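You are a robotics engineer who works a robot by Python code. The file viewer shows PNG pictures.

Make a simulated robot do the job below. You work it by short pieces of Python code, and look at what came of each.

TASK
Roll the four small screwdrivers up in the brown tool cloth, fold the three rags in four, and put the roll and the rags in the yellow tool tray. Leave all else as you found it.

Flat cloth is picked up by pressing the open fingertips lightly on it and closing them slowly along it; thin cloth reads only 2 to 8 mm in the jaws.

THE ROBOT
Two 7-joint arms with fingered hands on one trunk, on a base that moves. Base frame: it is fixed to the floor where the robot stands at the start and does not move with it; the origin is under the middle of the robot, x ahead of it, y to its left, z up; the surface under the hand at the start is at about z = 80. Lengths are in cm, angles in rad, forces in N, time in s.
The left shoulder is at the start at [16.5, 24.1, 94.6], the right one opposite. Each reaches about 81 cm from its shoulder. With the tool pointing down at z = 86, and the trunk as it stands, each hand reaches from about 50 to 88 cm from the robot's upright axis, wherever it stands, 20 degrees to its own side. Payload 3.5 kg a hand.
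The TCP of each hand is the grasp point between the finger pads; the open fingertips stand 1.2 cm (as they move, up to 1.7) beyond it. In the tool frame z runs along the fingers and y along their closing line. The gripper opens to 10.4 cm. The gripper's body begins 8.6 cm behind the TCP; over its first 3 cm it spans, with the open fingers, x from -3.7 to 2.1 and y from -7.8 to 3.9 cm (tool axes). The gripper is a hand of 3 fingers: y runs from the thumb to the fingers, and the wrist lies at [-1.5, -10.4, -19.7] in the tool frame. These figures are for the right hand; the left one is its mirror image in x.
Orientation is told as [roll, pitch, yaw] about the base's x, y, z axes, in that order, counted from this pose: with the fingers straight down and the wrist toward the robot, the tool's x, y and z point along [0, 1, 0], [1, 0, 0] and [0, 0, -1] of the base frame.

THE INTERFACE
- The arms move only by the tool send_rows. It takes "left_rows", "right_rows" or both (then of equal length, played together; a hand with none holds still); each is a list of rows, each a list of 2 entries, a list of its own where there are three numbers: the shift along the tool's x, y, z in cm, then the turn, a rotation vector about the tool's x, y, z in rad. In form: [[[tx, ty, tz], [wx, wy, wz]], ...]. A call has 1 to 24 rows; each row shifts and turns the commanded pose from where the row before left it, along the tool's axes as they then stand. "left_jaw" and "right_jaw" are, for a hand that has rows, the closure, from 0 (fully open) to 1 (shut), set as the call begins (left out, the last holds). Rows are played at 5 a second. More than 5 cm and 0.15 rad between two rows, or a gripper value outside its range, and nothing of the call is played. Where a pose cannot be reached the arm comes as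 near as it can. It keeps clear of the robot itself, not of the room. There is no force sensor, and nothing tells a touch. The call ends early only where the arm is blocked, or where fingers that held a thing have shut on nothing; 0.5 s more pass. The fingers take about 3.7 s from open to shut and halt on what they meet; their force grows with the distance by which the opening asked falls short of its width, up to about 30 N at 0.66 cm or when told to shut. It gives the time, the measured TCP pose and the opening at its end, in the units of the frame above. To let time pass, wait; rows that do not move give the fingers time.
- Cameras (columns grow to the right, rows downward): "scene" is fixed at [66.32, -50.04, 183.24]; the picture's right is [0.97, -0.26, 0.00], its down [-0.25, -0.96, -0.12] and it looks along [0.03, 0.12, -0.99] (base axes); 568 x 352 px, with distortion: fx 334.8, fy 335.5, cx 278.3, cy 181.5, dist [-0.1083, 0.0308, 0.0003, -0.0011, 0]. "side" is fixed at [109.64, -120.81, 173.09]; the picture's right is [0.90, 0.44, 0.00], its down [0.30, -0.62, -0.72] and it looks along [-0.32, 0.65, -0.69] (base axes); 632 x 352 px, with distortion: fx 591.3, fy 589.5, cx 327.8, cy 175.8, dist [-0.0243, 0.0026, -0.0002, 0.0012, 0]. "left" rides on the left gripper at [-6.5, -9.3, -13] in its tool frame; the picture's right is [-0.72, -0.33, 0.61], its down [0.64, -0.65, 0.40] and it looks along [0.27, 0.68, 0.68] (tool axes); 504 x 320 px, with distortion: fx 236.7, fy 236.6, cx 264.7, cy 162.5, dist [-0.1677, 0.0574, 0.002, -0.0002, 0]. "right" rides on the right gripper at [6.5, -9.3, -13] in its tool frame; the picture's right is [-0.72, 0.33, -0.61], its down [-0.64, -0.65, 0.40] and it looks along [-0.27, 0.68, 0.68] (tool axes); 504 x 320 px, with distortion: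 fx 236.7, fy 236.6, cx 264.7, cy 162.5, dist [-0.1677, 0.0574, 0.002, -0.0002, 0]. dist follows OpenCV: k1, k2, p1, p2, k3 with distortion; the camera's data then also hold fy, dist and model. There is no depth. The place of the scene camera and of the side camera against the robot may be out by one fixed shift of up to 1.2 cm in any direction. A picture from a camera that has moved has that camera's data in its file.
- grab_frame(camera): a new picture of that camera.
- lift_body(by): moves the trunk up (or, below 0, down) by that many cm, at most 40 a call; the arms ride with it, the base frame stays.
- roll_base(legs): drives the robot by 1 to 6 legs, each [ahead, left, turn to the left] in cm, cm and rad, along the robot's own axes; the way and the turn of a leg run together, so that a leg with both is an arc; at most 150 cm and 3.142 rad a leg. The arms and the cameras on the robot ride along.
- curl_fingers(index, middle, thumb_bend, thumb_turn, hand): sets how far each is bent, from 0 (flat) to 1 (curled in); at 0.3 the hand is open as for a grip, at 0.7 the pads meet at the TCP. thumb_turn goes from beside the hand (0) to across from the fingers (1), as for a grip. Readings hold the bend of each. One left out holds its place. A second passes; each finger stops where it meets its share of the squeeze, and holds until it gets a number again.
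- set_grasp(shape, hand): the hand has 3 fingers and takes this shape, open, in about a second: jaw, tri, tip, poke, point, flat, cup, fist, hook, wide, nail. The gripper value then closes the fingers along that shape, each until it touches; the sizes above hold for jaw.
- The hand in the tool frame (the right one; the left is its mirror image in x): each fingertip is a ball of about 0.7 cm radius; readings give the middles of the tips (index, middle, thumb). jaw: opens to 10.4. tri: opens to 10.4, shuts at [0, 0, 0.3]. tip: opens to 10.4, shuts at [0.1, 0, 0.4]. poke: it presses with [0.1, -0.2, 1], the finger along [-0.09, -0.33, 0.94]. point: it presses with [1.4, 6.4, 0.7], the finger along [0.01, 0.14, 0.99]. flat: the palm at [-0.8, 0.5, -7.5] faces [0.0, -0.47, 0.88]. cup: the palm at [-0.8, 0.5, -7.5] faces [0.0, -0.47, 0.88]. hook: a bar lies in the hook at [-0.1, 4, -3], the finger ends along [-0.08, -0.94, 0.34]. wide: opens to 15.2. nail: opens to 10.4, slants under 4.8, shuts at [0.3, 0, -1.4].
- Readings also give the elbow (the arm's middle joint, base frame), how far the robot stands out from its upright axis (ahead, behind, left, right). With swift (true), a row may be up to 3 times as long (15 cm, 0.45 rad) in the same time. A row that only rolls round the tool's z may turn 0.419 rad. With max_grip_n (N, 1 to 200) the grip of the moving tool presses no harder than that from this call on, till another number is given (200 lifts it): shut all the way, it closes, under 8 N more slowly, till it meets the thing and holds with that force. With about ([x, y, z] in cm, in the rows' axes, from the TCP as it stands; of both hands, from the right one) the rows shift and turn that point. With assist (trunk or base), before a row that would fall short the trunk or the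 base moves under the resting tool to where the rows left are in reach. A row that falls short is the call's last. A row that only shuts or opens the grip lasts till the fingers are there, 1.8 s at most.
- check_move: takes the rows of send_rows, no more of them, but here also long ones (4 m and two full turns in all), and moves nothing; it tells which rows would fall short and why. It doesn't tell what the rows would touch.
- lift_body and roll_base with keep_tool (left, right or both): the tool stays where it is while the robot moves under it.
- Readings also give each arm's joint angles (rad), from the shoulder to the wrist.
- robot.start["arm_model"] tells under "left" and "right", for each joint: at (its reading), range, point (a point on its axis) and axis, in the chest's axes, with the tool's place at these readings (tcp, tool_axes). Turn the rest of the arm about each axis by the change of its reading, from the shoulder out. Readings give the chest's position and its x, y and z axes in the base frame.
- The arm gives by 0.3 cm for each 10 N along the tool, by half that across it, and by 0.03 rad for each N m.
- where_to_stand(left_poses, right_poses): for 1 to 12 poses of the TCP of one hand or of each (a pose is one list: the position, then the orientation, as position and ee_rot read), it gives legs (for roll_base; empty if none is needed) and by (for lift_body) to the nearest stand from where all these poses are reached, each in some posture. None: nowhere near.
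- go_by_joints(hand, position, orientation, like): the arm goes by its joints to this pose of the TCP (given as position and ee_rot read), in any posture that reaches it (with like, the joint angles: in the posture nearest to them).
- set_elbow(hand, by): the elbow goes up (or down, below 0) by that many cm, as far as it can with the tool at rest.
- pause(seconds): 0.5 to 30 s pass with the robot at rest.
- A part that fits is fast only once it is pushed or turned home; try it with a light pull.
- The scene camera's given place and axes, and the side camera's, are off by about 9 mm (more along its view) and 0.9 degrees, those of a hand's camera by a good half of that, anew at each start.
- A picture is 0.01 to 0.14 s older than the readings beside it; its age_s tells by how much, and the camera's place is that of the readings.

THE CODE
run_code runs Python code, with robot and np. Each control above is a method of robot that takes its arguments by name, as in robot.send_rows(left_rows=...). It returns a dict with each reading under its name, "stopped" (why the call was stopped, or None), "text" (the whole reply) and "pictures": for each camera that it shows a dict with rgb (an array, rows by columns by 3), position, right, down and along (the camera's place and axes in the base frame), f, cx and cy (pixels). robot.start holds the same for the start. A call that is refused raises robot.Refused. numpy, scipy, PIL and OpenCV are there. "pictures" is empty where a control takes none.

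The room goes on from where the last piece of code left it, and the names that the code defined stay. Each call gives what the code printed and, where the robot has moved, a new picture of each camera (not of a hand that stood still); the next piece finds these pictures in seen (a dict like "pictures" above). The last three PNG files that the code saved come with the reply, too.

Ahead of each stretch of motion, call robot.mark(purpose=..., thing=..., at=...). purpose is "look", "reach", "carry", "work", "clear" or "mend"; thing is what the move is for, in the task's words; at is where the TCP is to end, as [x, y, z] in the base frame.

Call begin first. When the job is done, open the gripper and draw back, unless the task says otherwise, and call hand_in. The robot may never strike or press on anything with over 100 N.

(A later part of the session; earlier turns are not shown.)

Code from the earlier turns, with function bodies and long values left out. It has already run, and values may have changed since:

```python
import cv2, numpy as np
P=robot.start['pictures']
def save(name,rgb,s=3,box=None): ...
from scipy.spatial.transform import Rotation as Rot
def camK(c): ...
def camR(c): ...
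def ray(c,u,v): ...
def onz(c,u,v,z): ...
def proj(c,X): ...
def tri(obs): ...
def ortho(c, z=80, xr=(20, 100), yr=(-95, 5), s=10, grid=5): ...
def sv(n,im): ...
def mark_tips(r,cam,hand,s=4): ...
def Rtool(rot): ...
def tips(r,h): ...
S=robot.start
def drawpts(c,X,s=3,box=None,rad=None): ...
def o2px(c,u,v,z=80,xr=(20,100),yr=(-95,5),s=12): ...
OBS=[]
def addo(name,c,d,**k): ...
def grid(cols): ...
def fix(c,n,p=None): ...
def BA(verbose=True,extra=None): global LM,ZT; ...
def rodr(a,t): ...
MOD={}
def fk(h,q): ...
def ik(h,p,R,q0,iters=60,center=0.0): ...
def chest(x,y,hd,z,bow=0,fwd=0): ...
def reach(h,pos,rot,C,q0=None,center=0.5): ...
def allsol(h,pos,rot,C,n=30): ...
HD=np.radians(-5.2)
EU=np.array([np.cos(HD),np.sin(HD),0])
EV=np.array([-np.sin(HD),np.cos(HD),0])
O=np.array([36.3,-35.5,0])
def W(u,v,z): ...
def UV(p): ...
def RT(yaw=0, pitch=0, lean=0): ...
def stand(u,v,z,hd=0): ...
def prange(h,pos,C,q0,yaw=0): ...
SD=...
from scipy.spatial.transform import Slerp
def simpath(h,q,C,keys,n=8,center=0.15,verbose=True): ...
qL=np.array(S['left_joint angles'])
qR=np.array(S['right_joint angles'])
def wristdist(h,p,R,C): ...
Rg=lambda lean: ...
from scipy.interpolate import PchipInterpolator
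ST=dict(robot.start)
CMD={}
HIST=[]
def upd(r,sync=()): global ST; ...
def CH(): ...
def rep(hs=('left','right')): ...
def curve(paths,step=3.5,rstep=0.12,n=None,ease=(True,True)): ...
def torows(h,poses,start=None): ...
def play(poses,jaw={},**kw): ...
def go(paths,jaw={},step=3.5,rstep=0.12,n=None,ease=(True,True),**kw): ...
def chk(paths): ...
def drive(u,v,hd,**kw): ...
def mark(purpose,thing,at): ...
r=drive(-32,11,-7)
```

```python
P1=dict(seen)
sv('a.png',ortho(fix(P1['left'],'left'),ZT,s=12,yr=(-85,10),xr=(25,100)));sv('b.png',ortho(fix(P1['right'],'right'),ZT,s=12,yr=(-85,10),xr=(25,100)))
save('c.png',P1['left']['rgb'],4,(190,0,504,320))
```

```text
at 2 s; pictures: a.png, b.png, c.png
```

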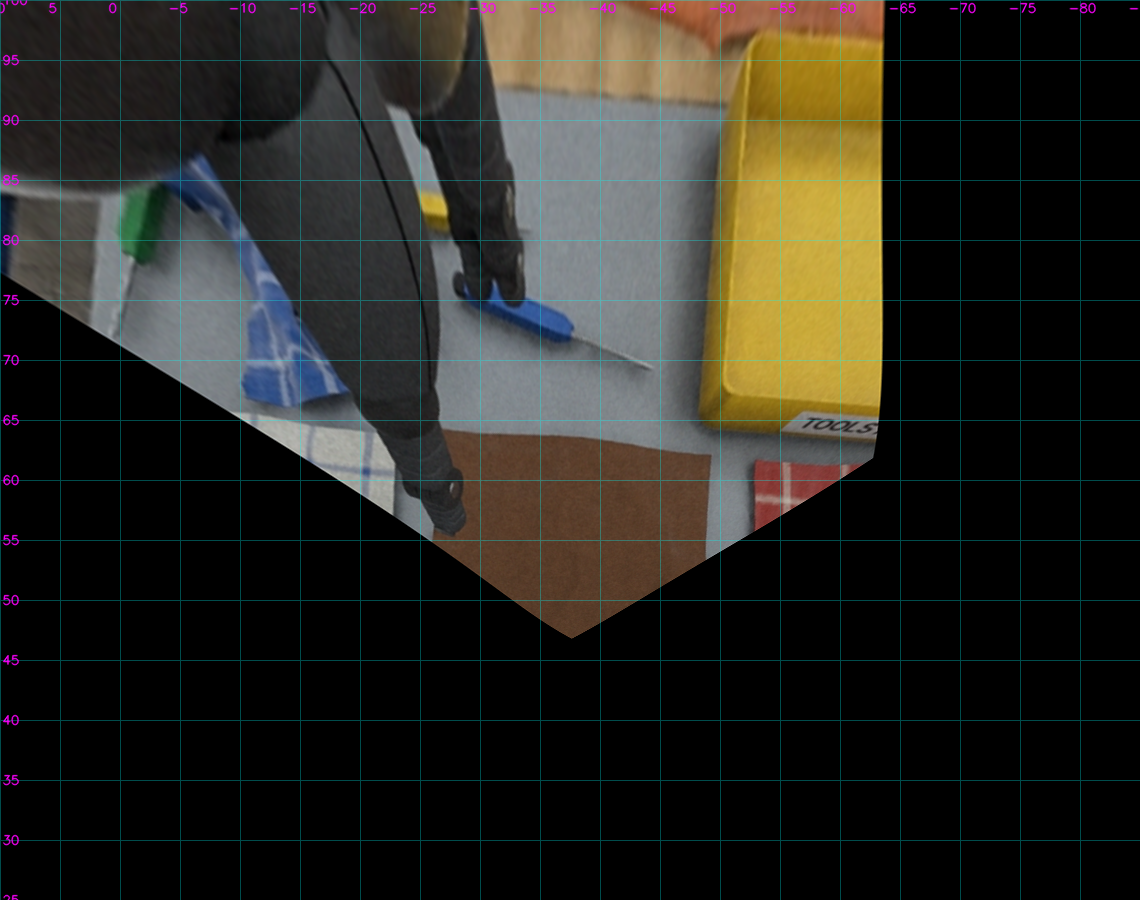

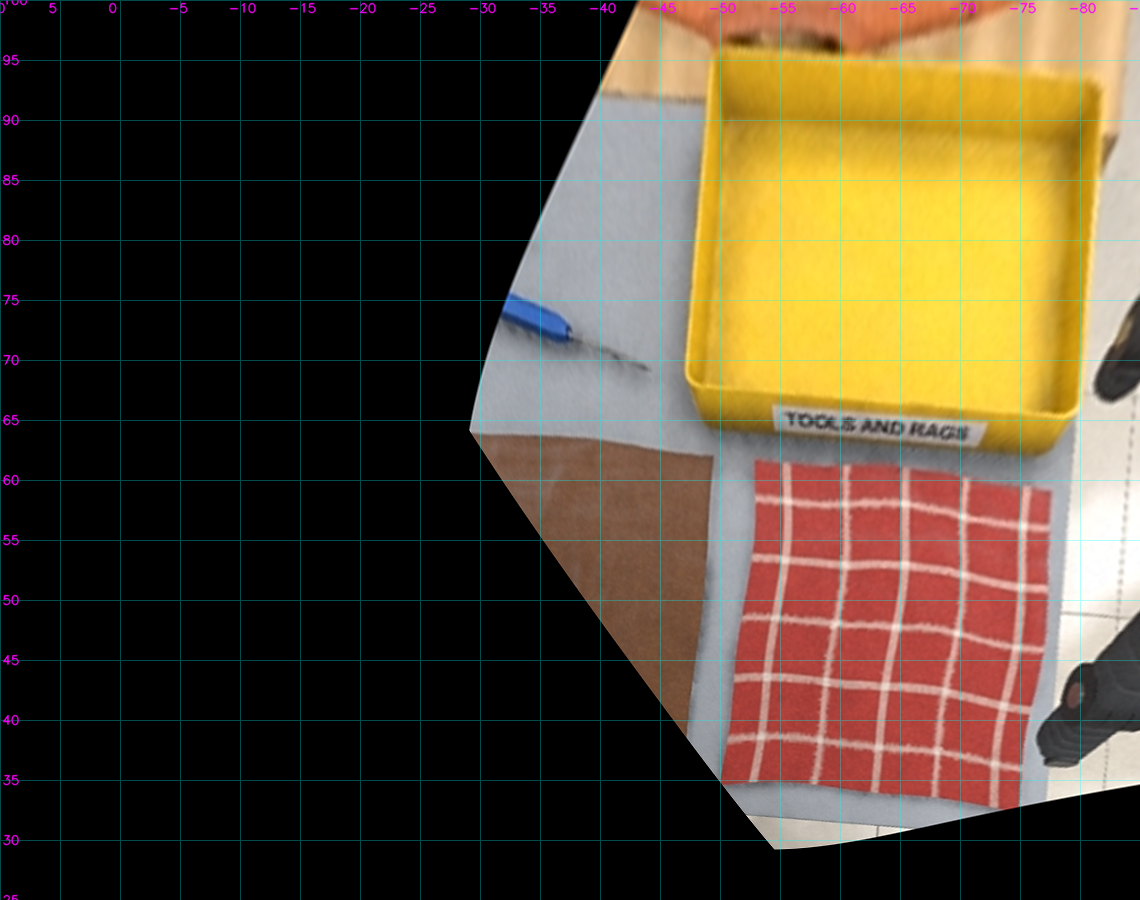

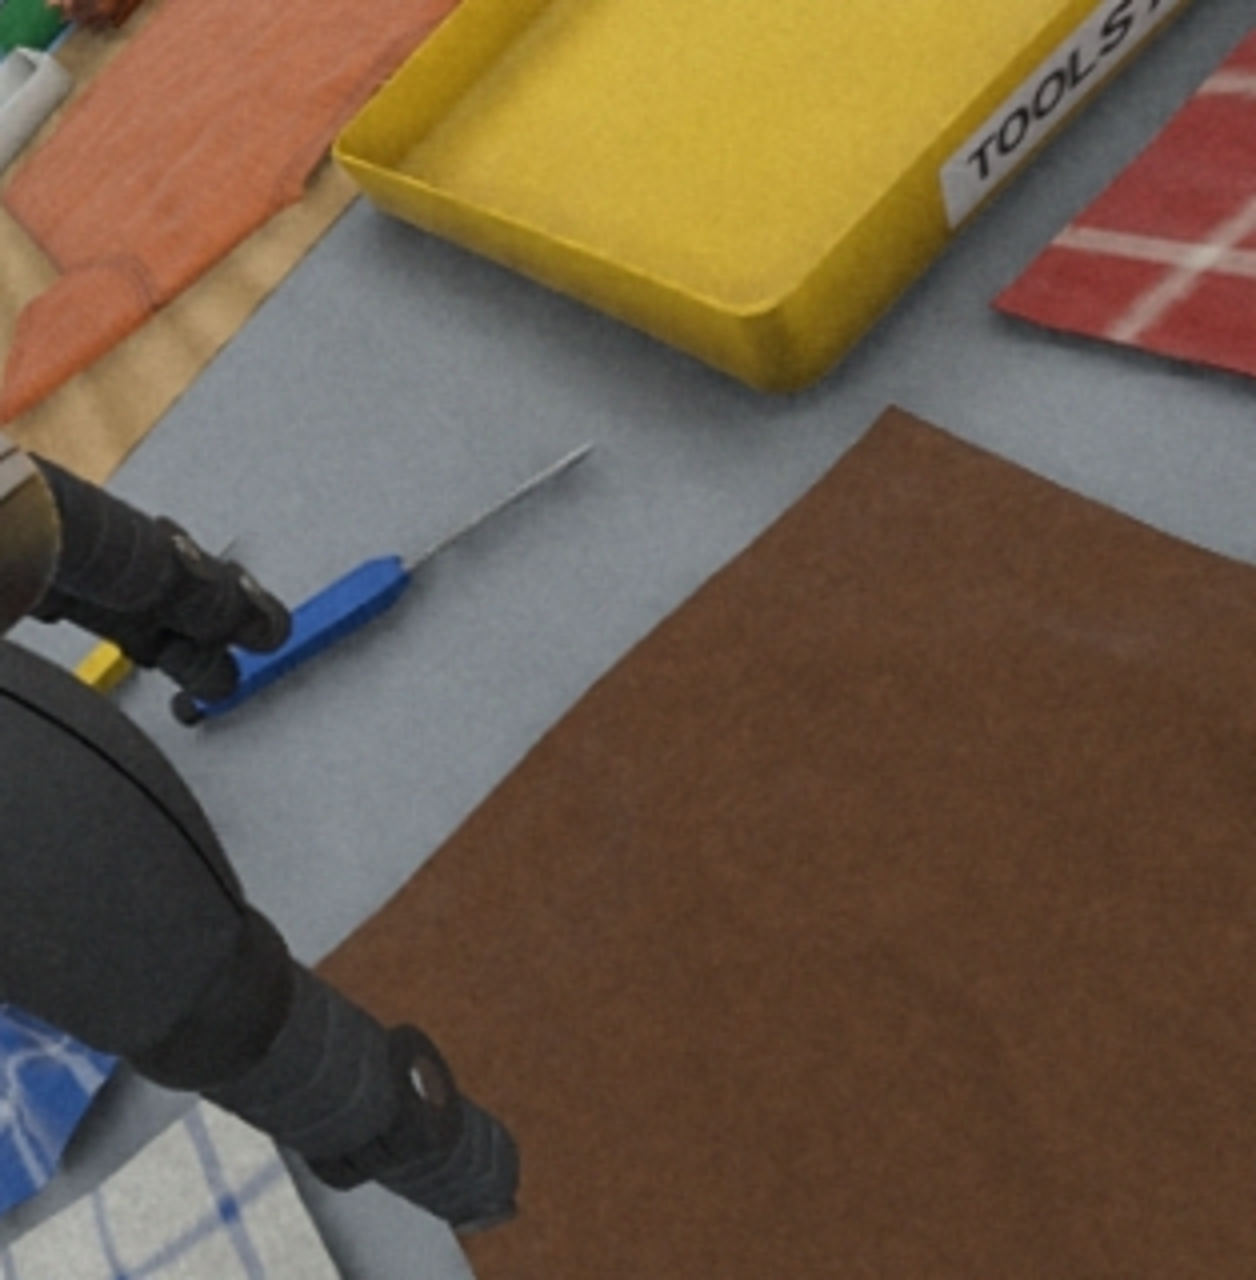

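```python
k=dict(z=ZT,xr=(25,100),yr=(-85,10))
OBS.append(('left',P1['left'],'bfr',np.array([190+891/4-.5,404/4-.5])));OBS.append(('left',P1['left'],'rfl',np.array([190+991/4-.5,304/4-.5])));OBS.append(('left',P1['left'],'w04',np.array([190+228/4-.5,1209/4-.5])))
for l,(u,v) in {'bfr':(713,456),'rfl':(755,460),'rfr':(1051,490),'rnl':(721,784)}.items(): OBS.append(('right',P1['right'],l,o2px(fix(P1['right'],'right'),u,v,**k)))
s=BA()
print('blue tip',tri([(fix(P1['left'],'left'),337.75,111.0),(fix(P['right'],'right'),95+1168/7-.5,1162/7-.5),(fix(P['scene'],'scene'),120+632/4-.5,20+698/4-.5),(fix(P['side'],'side'),315+50/8-.5,100+922/8-.5)]))
print('blue neck',tri([(fix(P1['left'],'left'),190+407/4-.5,569/4-.5),(fix(P['right'],'right'),95+1052/7-.5,976/7-.5),(fix(P['scene'],'scene'),120+647/4-.5,20+611/4-.5),(fix(P['side'],'side'),315+252/8-.5,100+798/8-.5)]))
gB=(36.68,4.87);RB=RT(-18.1)
mark('reach','blue screwdriver',W(*gB,81.5))
go({'left':[(W(*gB,84.5),RB)]},jaw={'left':0.66},step=2.2);rep(['left'])
```

```text
rms 0.40566810177232593 zt 80.37791953442301 +- 0.19888549019872015
scene [0.3  0.79 1.75] [ 0.76 -0.58 -0.28]
side [-0.4  -1.18 -1.25] [-0.42  0.54  0.12]
left [-0.14 -0.23  0.13] [0.09 0.14 0.56]
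right [-0.21 -0.24 -0.54] [0.02 0.14 0.23]
blue tip (array([ 68.95, -44.05,  80.73]), [0.24, 0.18, 0.21, 0.17])
blue neck (array([ 71.8 , -37.67,  80.69]), [0.08, 0.06, 0.15, 0.12])
t 4.2 stopped: None base [5.05, -21.8, -0.213] chest [19.41, -24.96, 95.38]
  left uvz [36.7   4.81 84.45] err [ 0.01 -0.07 -0.05] rot err 0.004 w 3.68 elbow [56.0, -2.1, 100.2] q [ 2.18  0.29 -1.52  1.44  1.2  -1.33  0.99]
     tips [[38.94, 3.42, 84.0], [39.47, 5.13, 84.09], [34.23, 5.57, 84.14]] tool [[-0.62, 2.56, 0.45], [1.17, 2.53, 0.37], [-0.04, -2.58, 0.3]] bend [0.57, 0.57, 0.56, 1.0]
at 4 s; pictures: scene, left, side
```

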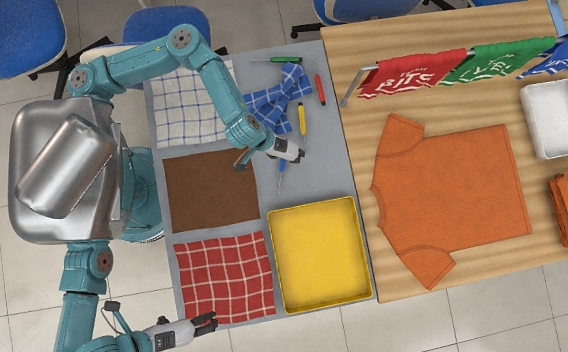

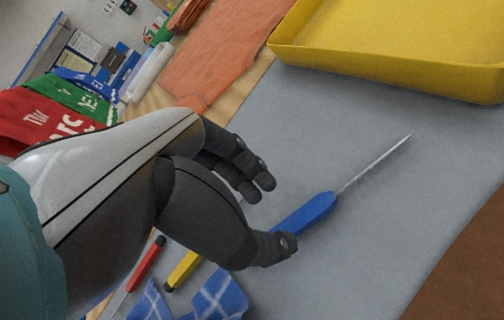

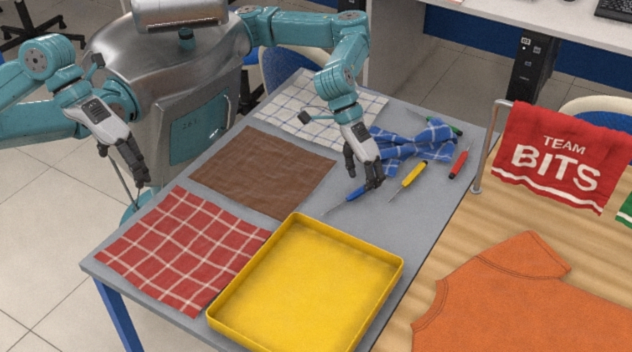

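```python
def C_(n): return fix(seen[n],n)
c=C_('left')
sv('a.png',drawpts(c,list(tips(ST,'left'))+[W(*gB,80.7),[68.95,-44.05,80.73],[71.8,-37.67,80.69]],5,(190,110,430,290)))
print(tri([(fix(P1['left'],'left'),337.75,111.0),(c,410,135)]))
```

```text
(array([ 68.89, -44.31,  80.78]), [0.04, 0.04])
at 4 s; pictures: a.png
```

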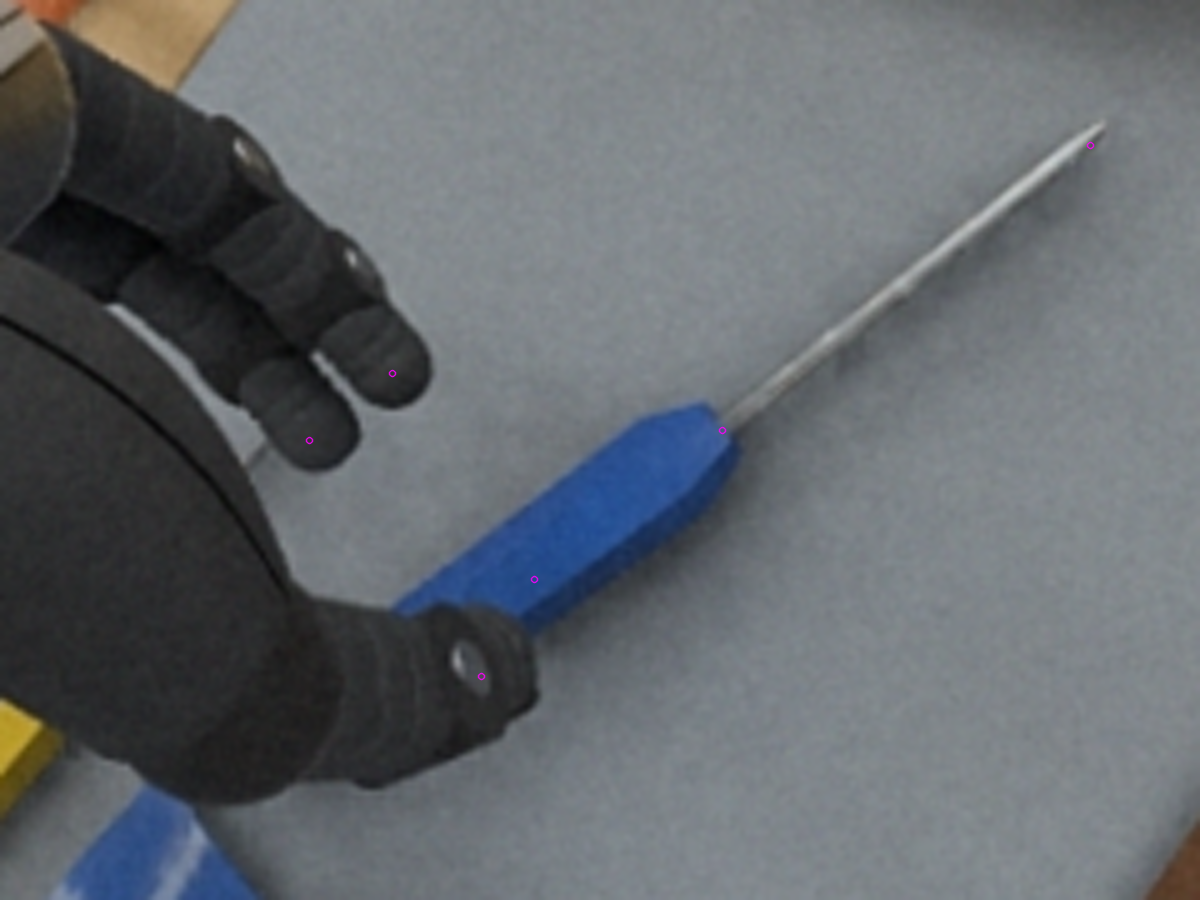

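```python
def still(hs,jaw,n=1,**kw):
    return play({h:[CMD[h]]*n for h in hs},{h:jaw for h in hs} if jaw is not None else {},**kw)
go({'left':[(W(*gB,81.2),RB)]},n=4);rep(['left'])
still(['left'],1.0,max_grip_n=10);rep(['left'])
save('a.png',seen['left']['rgb'],5,(190,110,430,290))
```

```text
t 5.2 stopped: None base [5.05, -21.8, -0.213] chest [19.42, -24.96, 95.38]
  left uvz [36.69  4.77 81.23] err [-0.   -0.1   0.03] rot err 0.006 w 3.71 elbow [56.3, -1.9, 98.4] q [ 2.12  0.3  -1.54  1.47  1.14 -1.3   1.03]
     tips [[38.93, 3.39, 80.79], [39.42, 5.09, 80.97], [34.23, 5.54, 80.92]] tool [[-0.62, 2.56, 0.45], [1.15, 2.5, 0.27], [-0.04, -2.58, 0.3]] bend [0.57, 0.57, 0.56, 1.0]
t 7.1 stopped: None base [5.05, -21.8, -0.213] chest [19.41, -24.96, 95.38]
  left uvz [36.67  4.77 81.28] err [-0.02 -0.1   0.08] rot err 0.004 w 1.51 elbow [56.3, -1.9, 98.4] q [ 2.12  0.3  -1.54  1.47  1.14 -1.3   1.03]
     tips [[37.87, 3.74, 80.9], [38.45, 5.36, 80.91], [35.34, 5.17, 81.0]] tool [[-0.61, 1.46, 0.38], [1.11, 1.51, 0.38], [-0.04, -1.39, 0.27]] bend [0.65, 0.64, 0.65, 1.0]
at 7 s; pictures: scene, left, side, a.png
```

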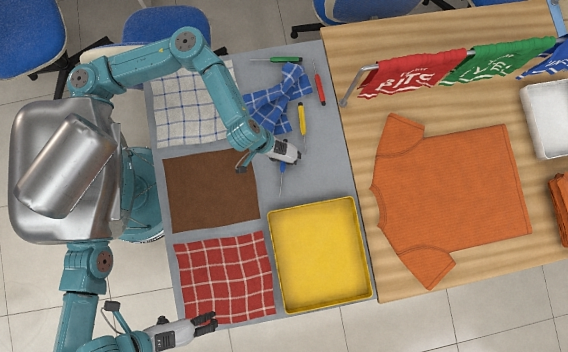

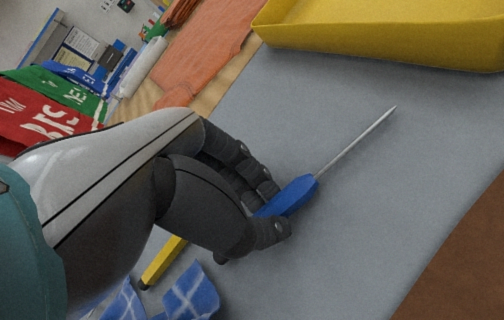

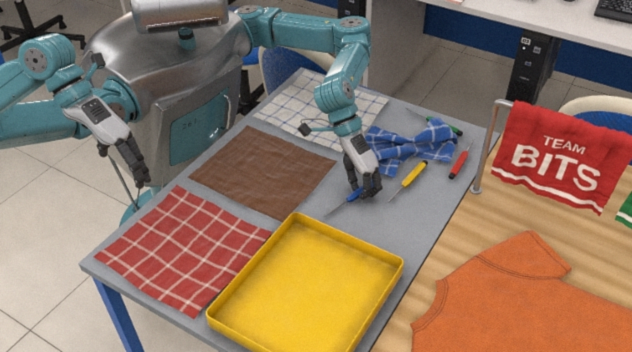

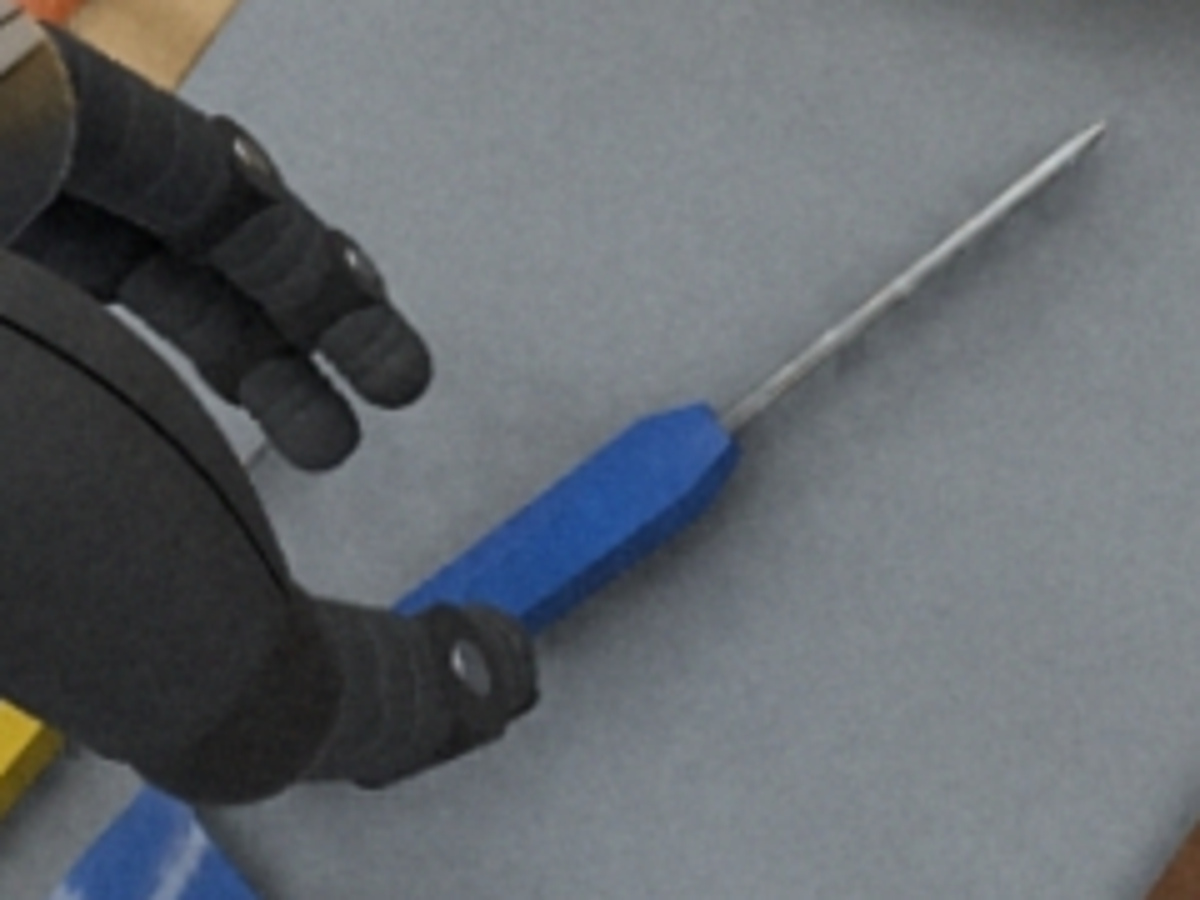

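```python
def NP(n): # newest picture of camera n, calibrated
    for st,p in HIST[::-1]:
        if n in p: return fix(p[n],n)
def fresh(n):
    r=robot.grab_frame(camera=n);return fix(r['pictures'][n],n)
pl=curve({'left':[(W(35.5,4.8,84),RB),(W(22,3.3,86),RT(-8,8)),(W(10.8,2.1,84.5),RT(0,14)),(W(9.95,2.0,81.9),RT(0,14))]})
print(len(pl['left']));r=chk(pl)
```

```text
11
every row is in reach
left fingertips at the last pose, as now bent (base frame): [[47.7, -35.1, 81.2], [47.8, -33.4, 81.2], [45.0, -34.3, 82.0]]
at 7 s; pictures: scene, side
```

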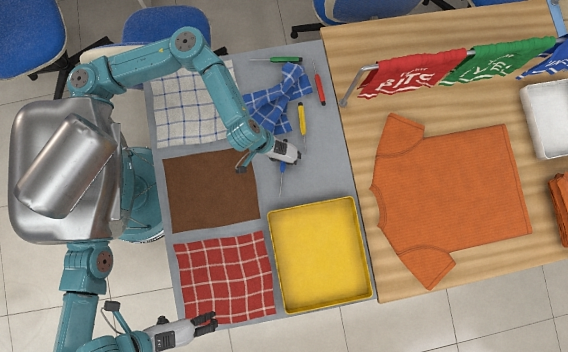

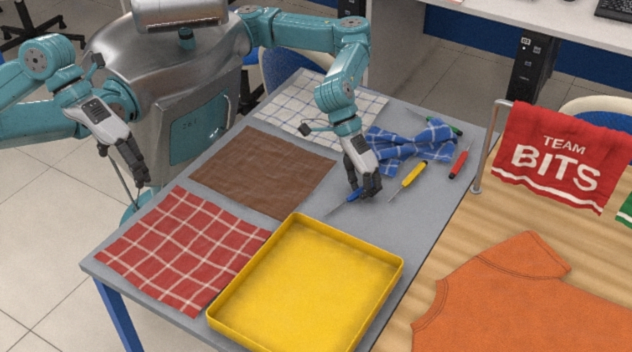

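```python
mark('carry','blue screwdriver',W(9.95,2,81.9))
play(pl);rep(['left'])
def orthoT(c,z=80.35,ur=(-5,35),vr=(-20,20),s=20,grid=5):
    Wd=int((vr[1]-vr[0])*s);H=int((ur[1]-ur[0])*s)
    V,U=np.meshgrid(vr[1]-(np.arange(Wd)+.5)/s,ur[1]-(np.arange(H)+.5)/s)
    X=O+U[...,None]*EU+V[...,None]*EV+np.array([0,0,z]);uv=proj(c,X).astype(np.float32)
    im=np.ascontiguousarray(cv2.remap(c['rgb'],uv[...,0],uv[...,1],cv2.INTER_CUBIC));ov=im.copy()
    us=range(int(np.ceil(ur[0]/grid))*grid,int(ur[1])+1,grid);vs=range(int(np.ceil(vr[0]/grid))*grid,int(vr[1])+1,grid)
    for u in us: cv2.line(ov,(0,int((ur[1]-u)*s)),(Wd,int((ur[1]-u)*s)),(0,255,255),1)
    for v in vs: cv2.line(ov,(int((vr[1]-v)*s),0),(int((vr[1]-v)*s),H),(0,255,255),1)
    im=cv2.addWeighted(ov,.3,im,.7,0)
    for u in us: cv2.putText(im,str(u),(2,int((ur[1]-u)*s)+4),0,.42,(255,0,255),1,cv2.LINE_AA)
    for v in vs: cv2.putText(im,str(v),(int((vr[1]-v)*s)-10,12),0,.42,(255,0,255),1,cv2.LINE_AA)
    return im
sv('a.png',np.hstack([orthoT(NP('left'),81.3,(-3,29),(-14,14)),orthoT(NP('side'),81.3,(-3,29),(-14,14))]))
```

```text
t 9.8 stopped: None base [5.05, -21.8, -0.213] chest [19.37, -24.95, 95.47]
  left uvz [ 9.94  1.93 81.85] err [-0.02 -0.07 -0.05] rot err 0.002 w 1.48 elbow [53.8, -7.6, 105.7] q [ 2.36  0.1  -1.55  2.04  1.57 -1.64  2.05]
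     tips [[11.19, 1.37, 81.27], [11.21, 3.03, 81.08], [8.52, 1.89, 81.93]] tool [[-0.56, 1.36, 0.26], [1.1, 1.42, 0.44], [-0.04, -1.39, 0.27]] bend [0.66, 0.65, 0.65, 1.0]
at 10 s; pictures: scene, left, side, a.png
```

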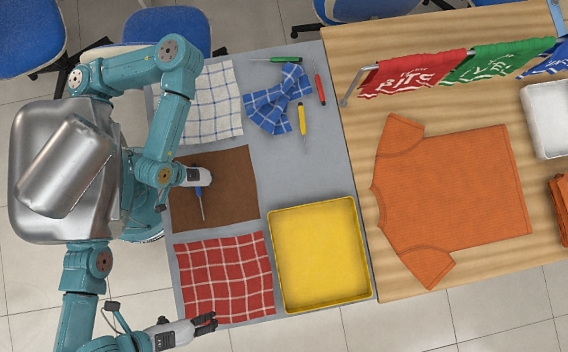

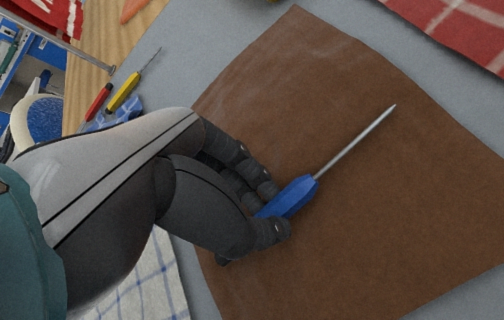

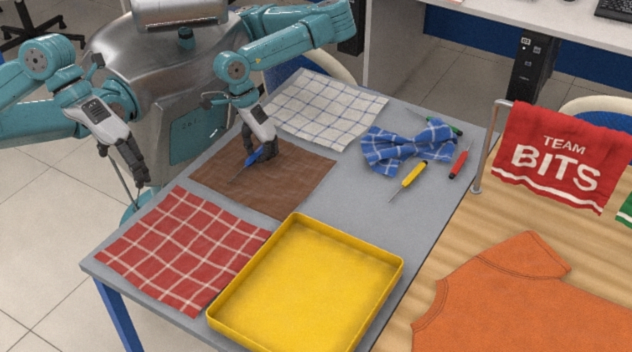

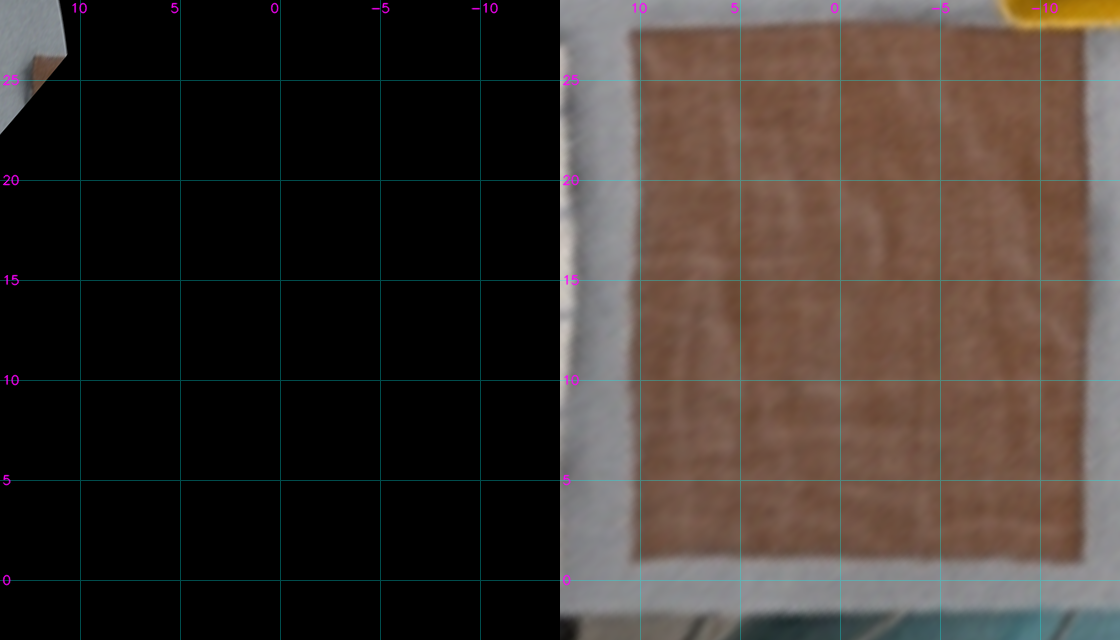

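```python
mark('clear','blue screwdriver',W(10.3,2,84))
p,R=CMD['left']
play({'left':[(p+[0,0,.03],R),(p+[0,0,.12],R),(p+[0,0,.4],R)]},{'left':0.72})
gY=(44.52,15.29);RY=RT(-4.5)
mark('reach','yellow screwdriver',W(*gY,81.2))
go({'left':[(W(11.5,2.3,85),RT(0,13)),(W(28,8,88),RT(-2,6)),(W(42.5,14.5,86.5),RY),(W(*gY,84),RY)]},step=4.2);rep(['left'])
cL=fresh('left');cS=fresh('scene');cD=fresh('side')
sv('a.png',np.hstack([orthoT(cS,81,(-3,29),(-14,14)),orthoT(cD,81,(-3,29),(-14,14))]))
sv('b.png',orthoT(cL,80.75,(35,58),(0,38),s=25))
```

```text
t 14.6 stopped: None base [5.05, -21.8, -0.213] chest [19.42, -24.96, 95.36]
  left uvz [44.52 15.27 83.93] err [-0.   -0.02 -0.07] rot err 0.003 w 2.87 elbow [55.7, 1.4, 100.9] q [ 2.22  0.41 -1.65  1.24  1.26 -1.24  0.94]
     tips [[46.69, 14.57, 83.58], [46.77, 16.39, 83.53], [42.38, 15.44, 83.62]] tool [[-0.52, 2.22, 0.34], [1.3, 2.15, 0.39], [0.0, -2.15, 0.32]] bend [0.58, 0.59, 0.59, 1.0]
at 15 s; pictures: scene, left, side, a.png, b.png
```

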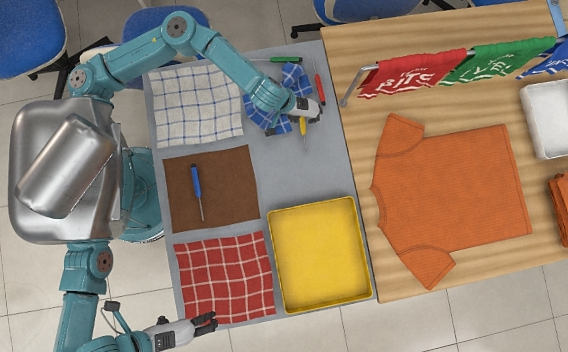

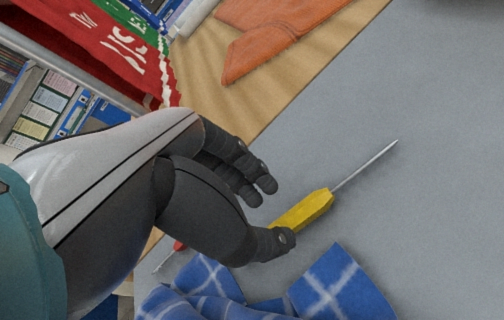

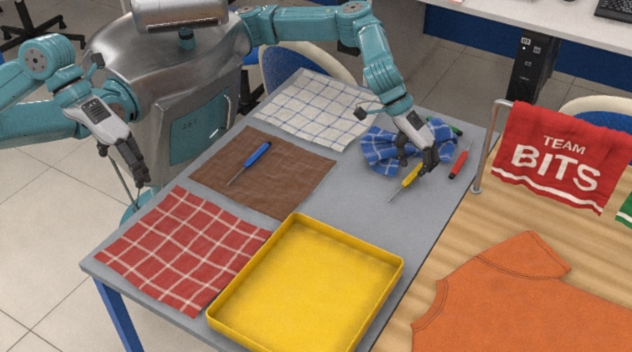

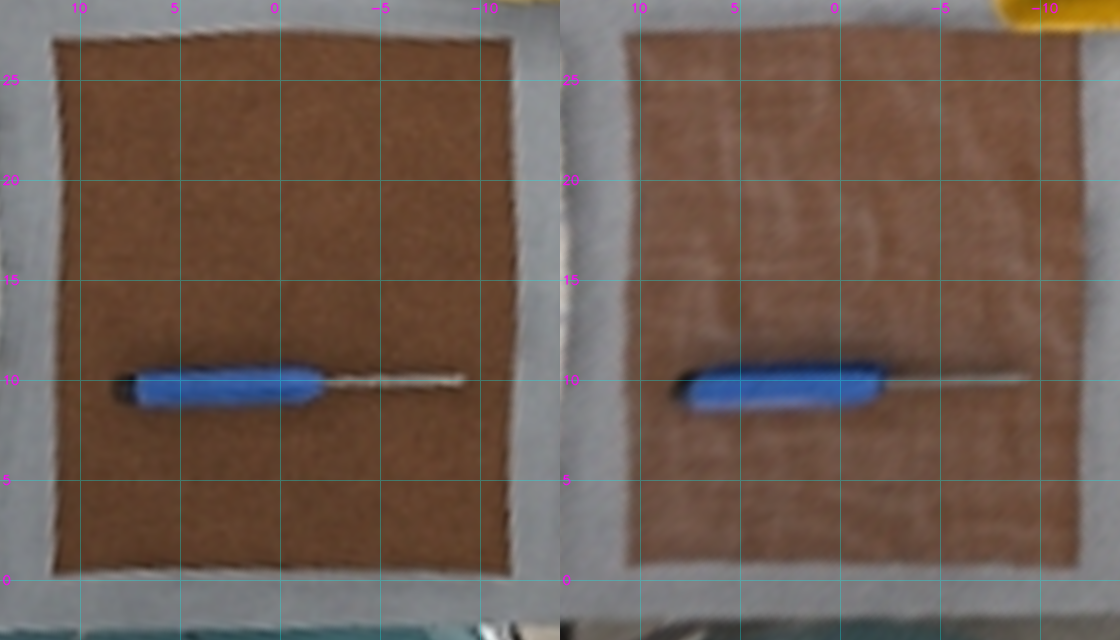

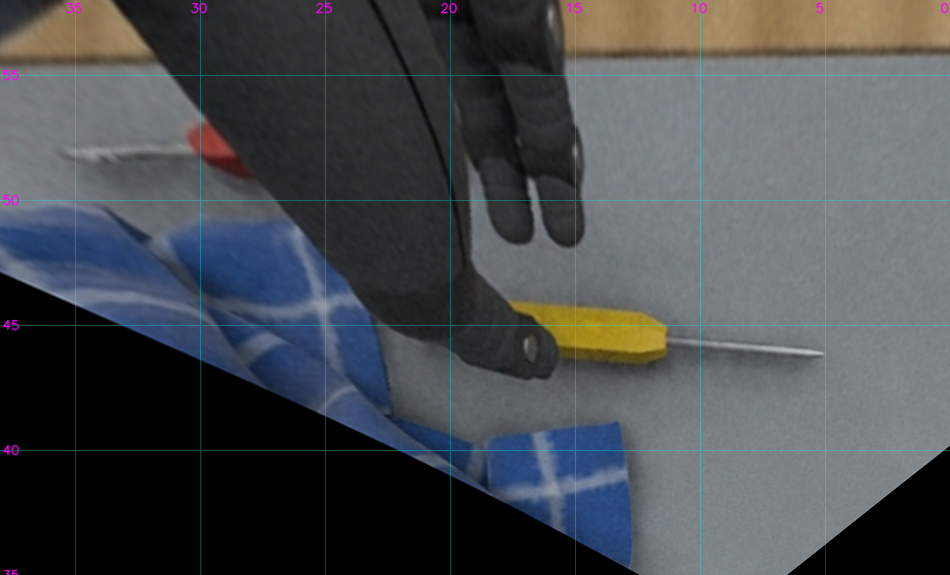

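```python
gY=(44.62,15.3)
go({'left':[(W(*gY,81.18),RY)]},n=4)
still(['left'],1.0,max_grip_n=10);print(ST['left_grip_width'],ST['left_fingertips'])
assert 1.2<ST['left_grip_width']<1.9
mark('carry','yellow screwdriver',W(11.65,2,82.2))
go({'left':[(W(44.0,14.8,85),RY),(W(28,7,87.5),RT(-1,13)),(W(13,2.2,85),RT(1,25)),(W(11.65,2.0,82.2),RT(1,25))]},step=4.2);rep(['left'])
cL=fresh('left');save('a.png',cL['rgb'],5,(190,80,430,290))
```

```text
1.48 [[-0.55, 1.37, 0.44], [1.04, 1.42, 0.38], [0.01, -1.47, 0.17]]
t 20.1 stopped: None base [5.05, -21.8, -0.213] chest [19.42, -24.96, 95.39]
  left uvz [11.65  1.96 82.15] err [-0.   -0.04 -0.05] rot err 0.002 w 1.45 elbow [54.8, -6.3, 103.7] q [ 2.29  0.15 -1.52  1.88  1.68 -1.64  1.87]
     tips [[12.59, 1.43, 81.26], [12.65, 3.13, 81.2], [10.25, 1.95, 82.62]] tool [[-0.56, 1.22, 0.41], [1.14, 1.33, 0.44], [0.01, -1.47, 0.17]] bend [0.66, 0.66, 0.63, 1.0]
at 20 s; pictures: scene, left, side, a.png
```

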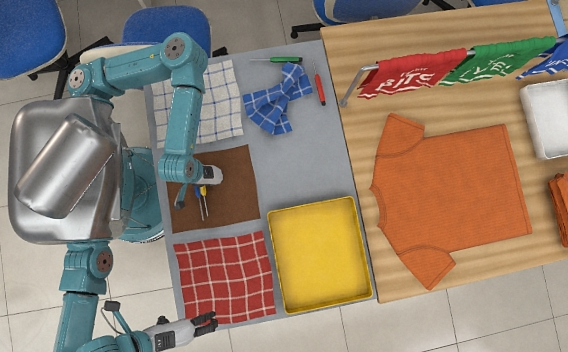

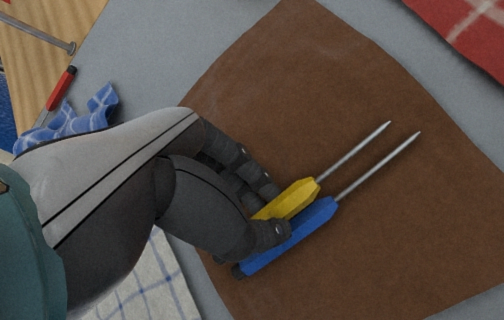

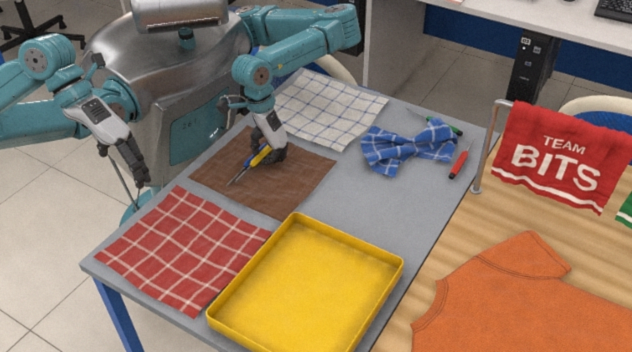

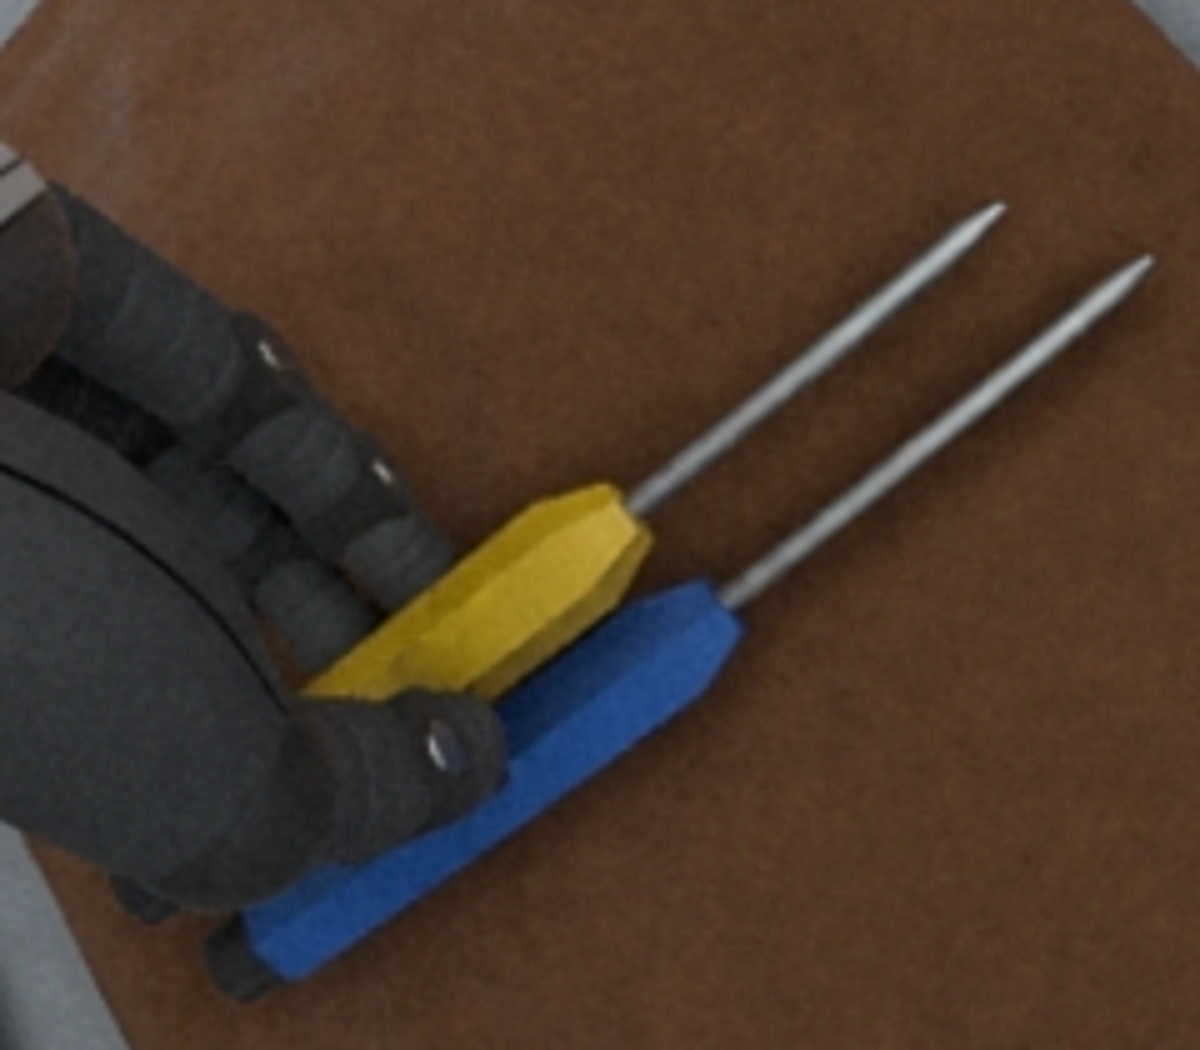

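```python
mark('clear','yellow screwdriver',W(12,2,85))
p,R=CMD['left']
play({'left':[(p+[0,0,.03],R),(p+[0,0,.12],R),(p+[0,0,.4],R)]},{'left':0.74})
gR=(52.25,25.9);RR=RT(2.3)
mark('reach','red screwdriver',W(*gR,81.2))
go({'left':[(W(13.6,2.4,85.3),RT(1,23)),(W(31,13,89),RT(2,10)),(W(49.5,24.5,88),RR),(W(*gR,84),RR)]},step=4.2);rep(['left'])
cL=fresh('left');cS=fresh('scene');cD=fresh('side')
sv('a.png',np.hstack([orthoT(cS,81,(-3,29),(-14,14)),orthoT(cD,81,(-3,29),(-14,14))]))
sv('b.png',orthoT(cL,80.75,(40,62),(10,42),s=25))
```

```text
t 25.6 stopped: None base [5.05, -21.8, -0.213] chest [19.4, -24.96, 95.42]
  left uvz [52.24 25.85 83.9 ] err [-0.01 -0.05 -0.1 ] rot err 0.003 w 2.55 elbow [56.0, 0.6, 99.3] q [ 2.15  0.38 -1.57  0.76  1.29 -1.18  0.59]
     tips [[54.45, 25.4, 83.48], [54.2, 27.07, 83.59], [50.16, 25.79, 83.62]] tool [[-0.54, 2.19, 0.41], [1.14, 2.01, 0.3], [0.02, -2.08, 0.29]] bend [0.59, 0.6, 0.6, 1.0]
at 26 s; pictures: scene, left, side, a.png, b.png
```

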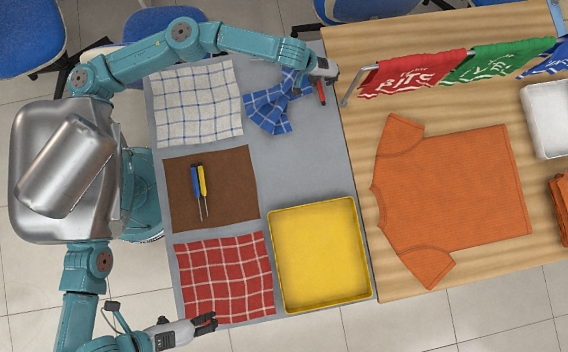

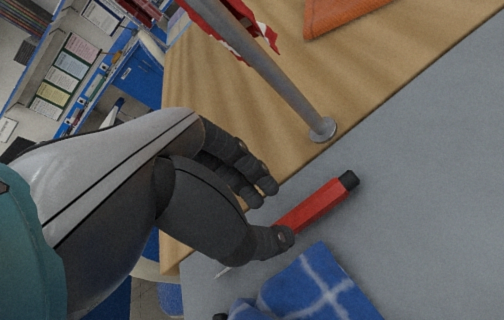

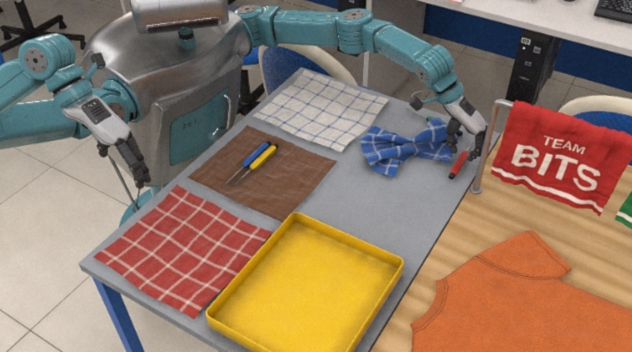

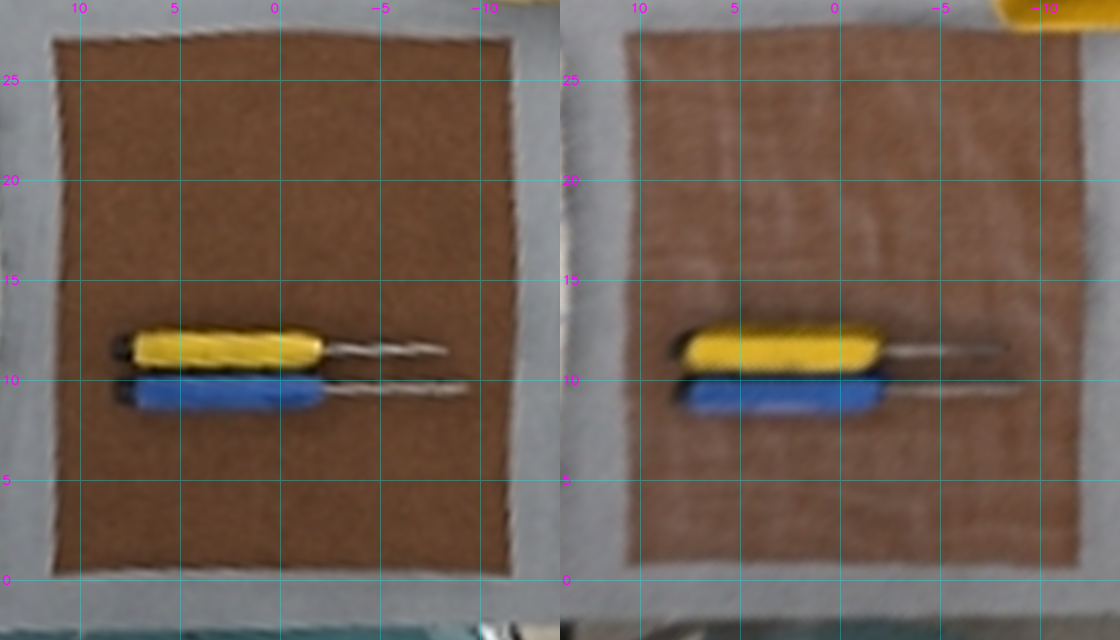

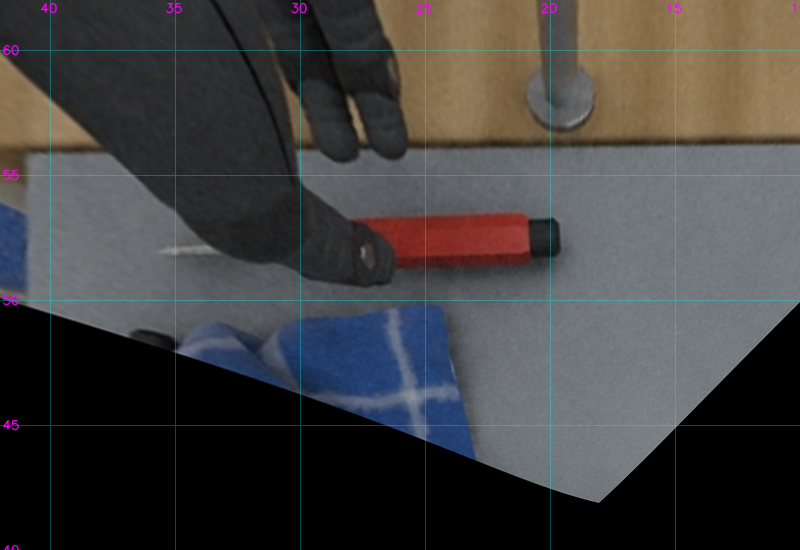

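```python
gR=(52.35,25.9)
go({'left':[(W(*gR,81.22),RR)]},n=4)
still(['left'],1.0,max_grip_n=10);print(ST['left_grip_width'],ST['left_fingertips'])
assert 1.2<ST['left_grip_width']<1.9
mark('carry','red screwdriver',W(13.35,-1,82.2))
go({'left':[(W(52.0,25.7,86.5),RR),(W(47,22,89),RT(2,2)),(W(30,10,88.5),RT(1,13)),(W(14.8,-0.6,85),RT(0,25)),(W(13.35,-1.0,82.2),RT(0,25))]},step=4.2);rep(['left'])
cL=fresh('left');save('a.png',cL['rgb'],5,(190,80,430,290))
```

```text
1.59 [[-0.59, 1.29, 0.44], [1.23, 1.32, 0.45], [0.0, -1.61, 0.15]]
t 31.8 stopped: None base [5.05, -21.8, -0.213] chest [19.36, -24.95, 95.51]
  left uvz [13.3  -1.05 82.18] err [-0.05 -0.04 -0.02] rot err 0.006 w 1.3 elbow [54.3, -8.9, 103.3] q [ 2.28  0.06 -1.53  1.72  1.66 -1.63  1.78]
     tips [[14.24, -1.6, 81.29], [14.3, 0.07, 81.22], [11.76, -1.06, 82.56]] tool [[-0.56, 1.23, 0.4], [1.11, 1.32, 0.44], [-0.01, -1.56, 0.31]] bend [0.66, 0.66, 0.64, 1.0]
at 32 s; pictures: scene, left, side, a.png
```

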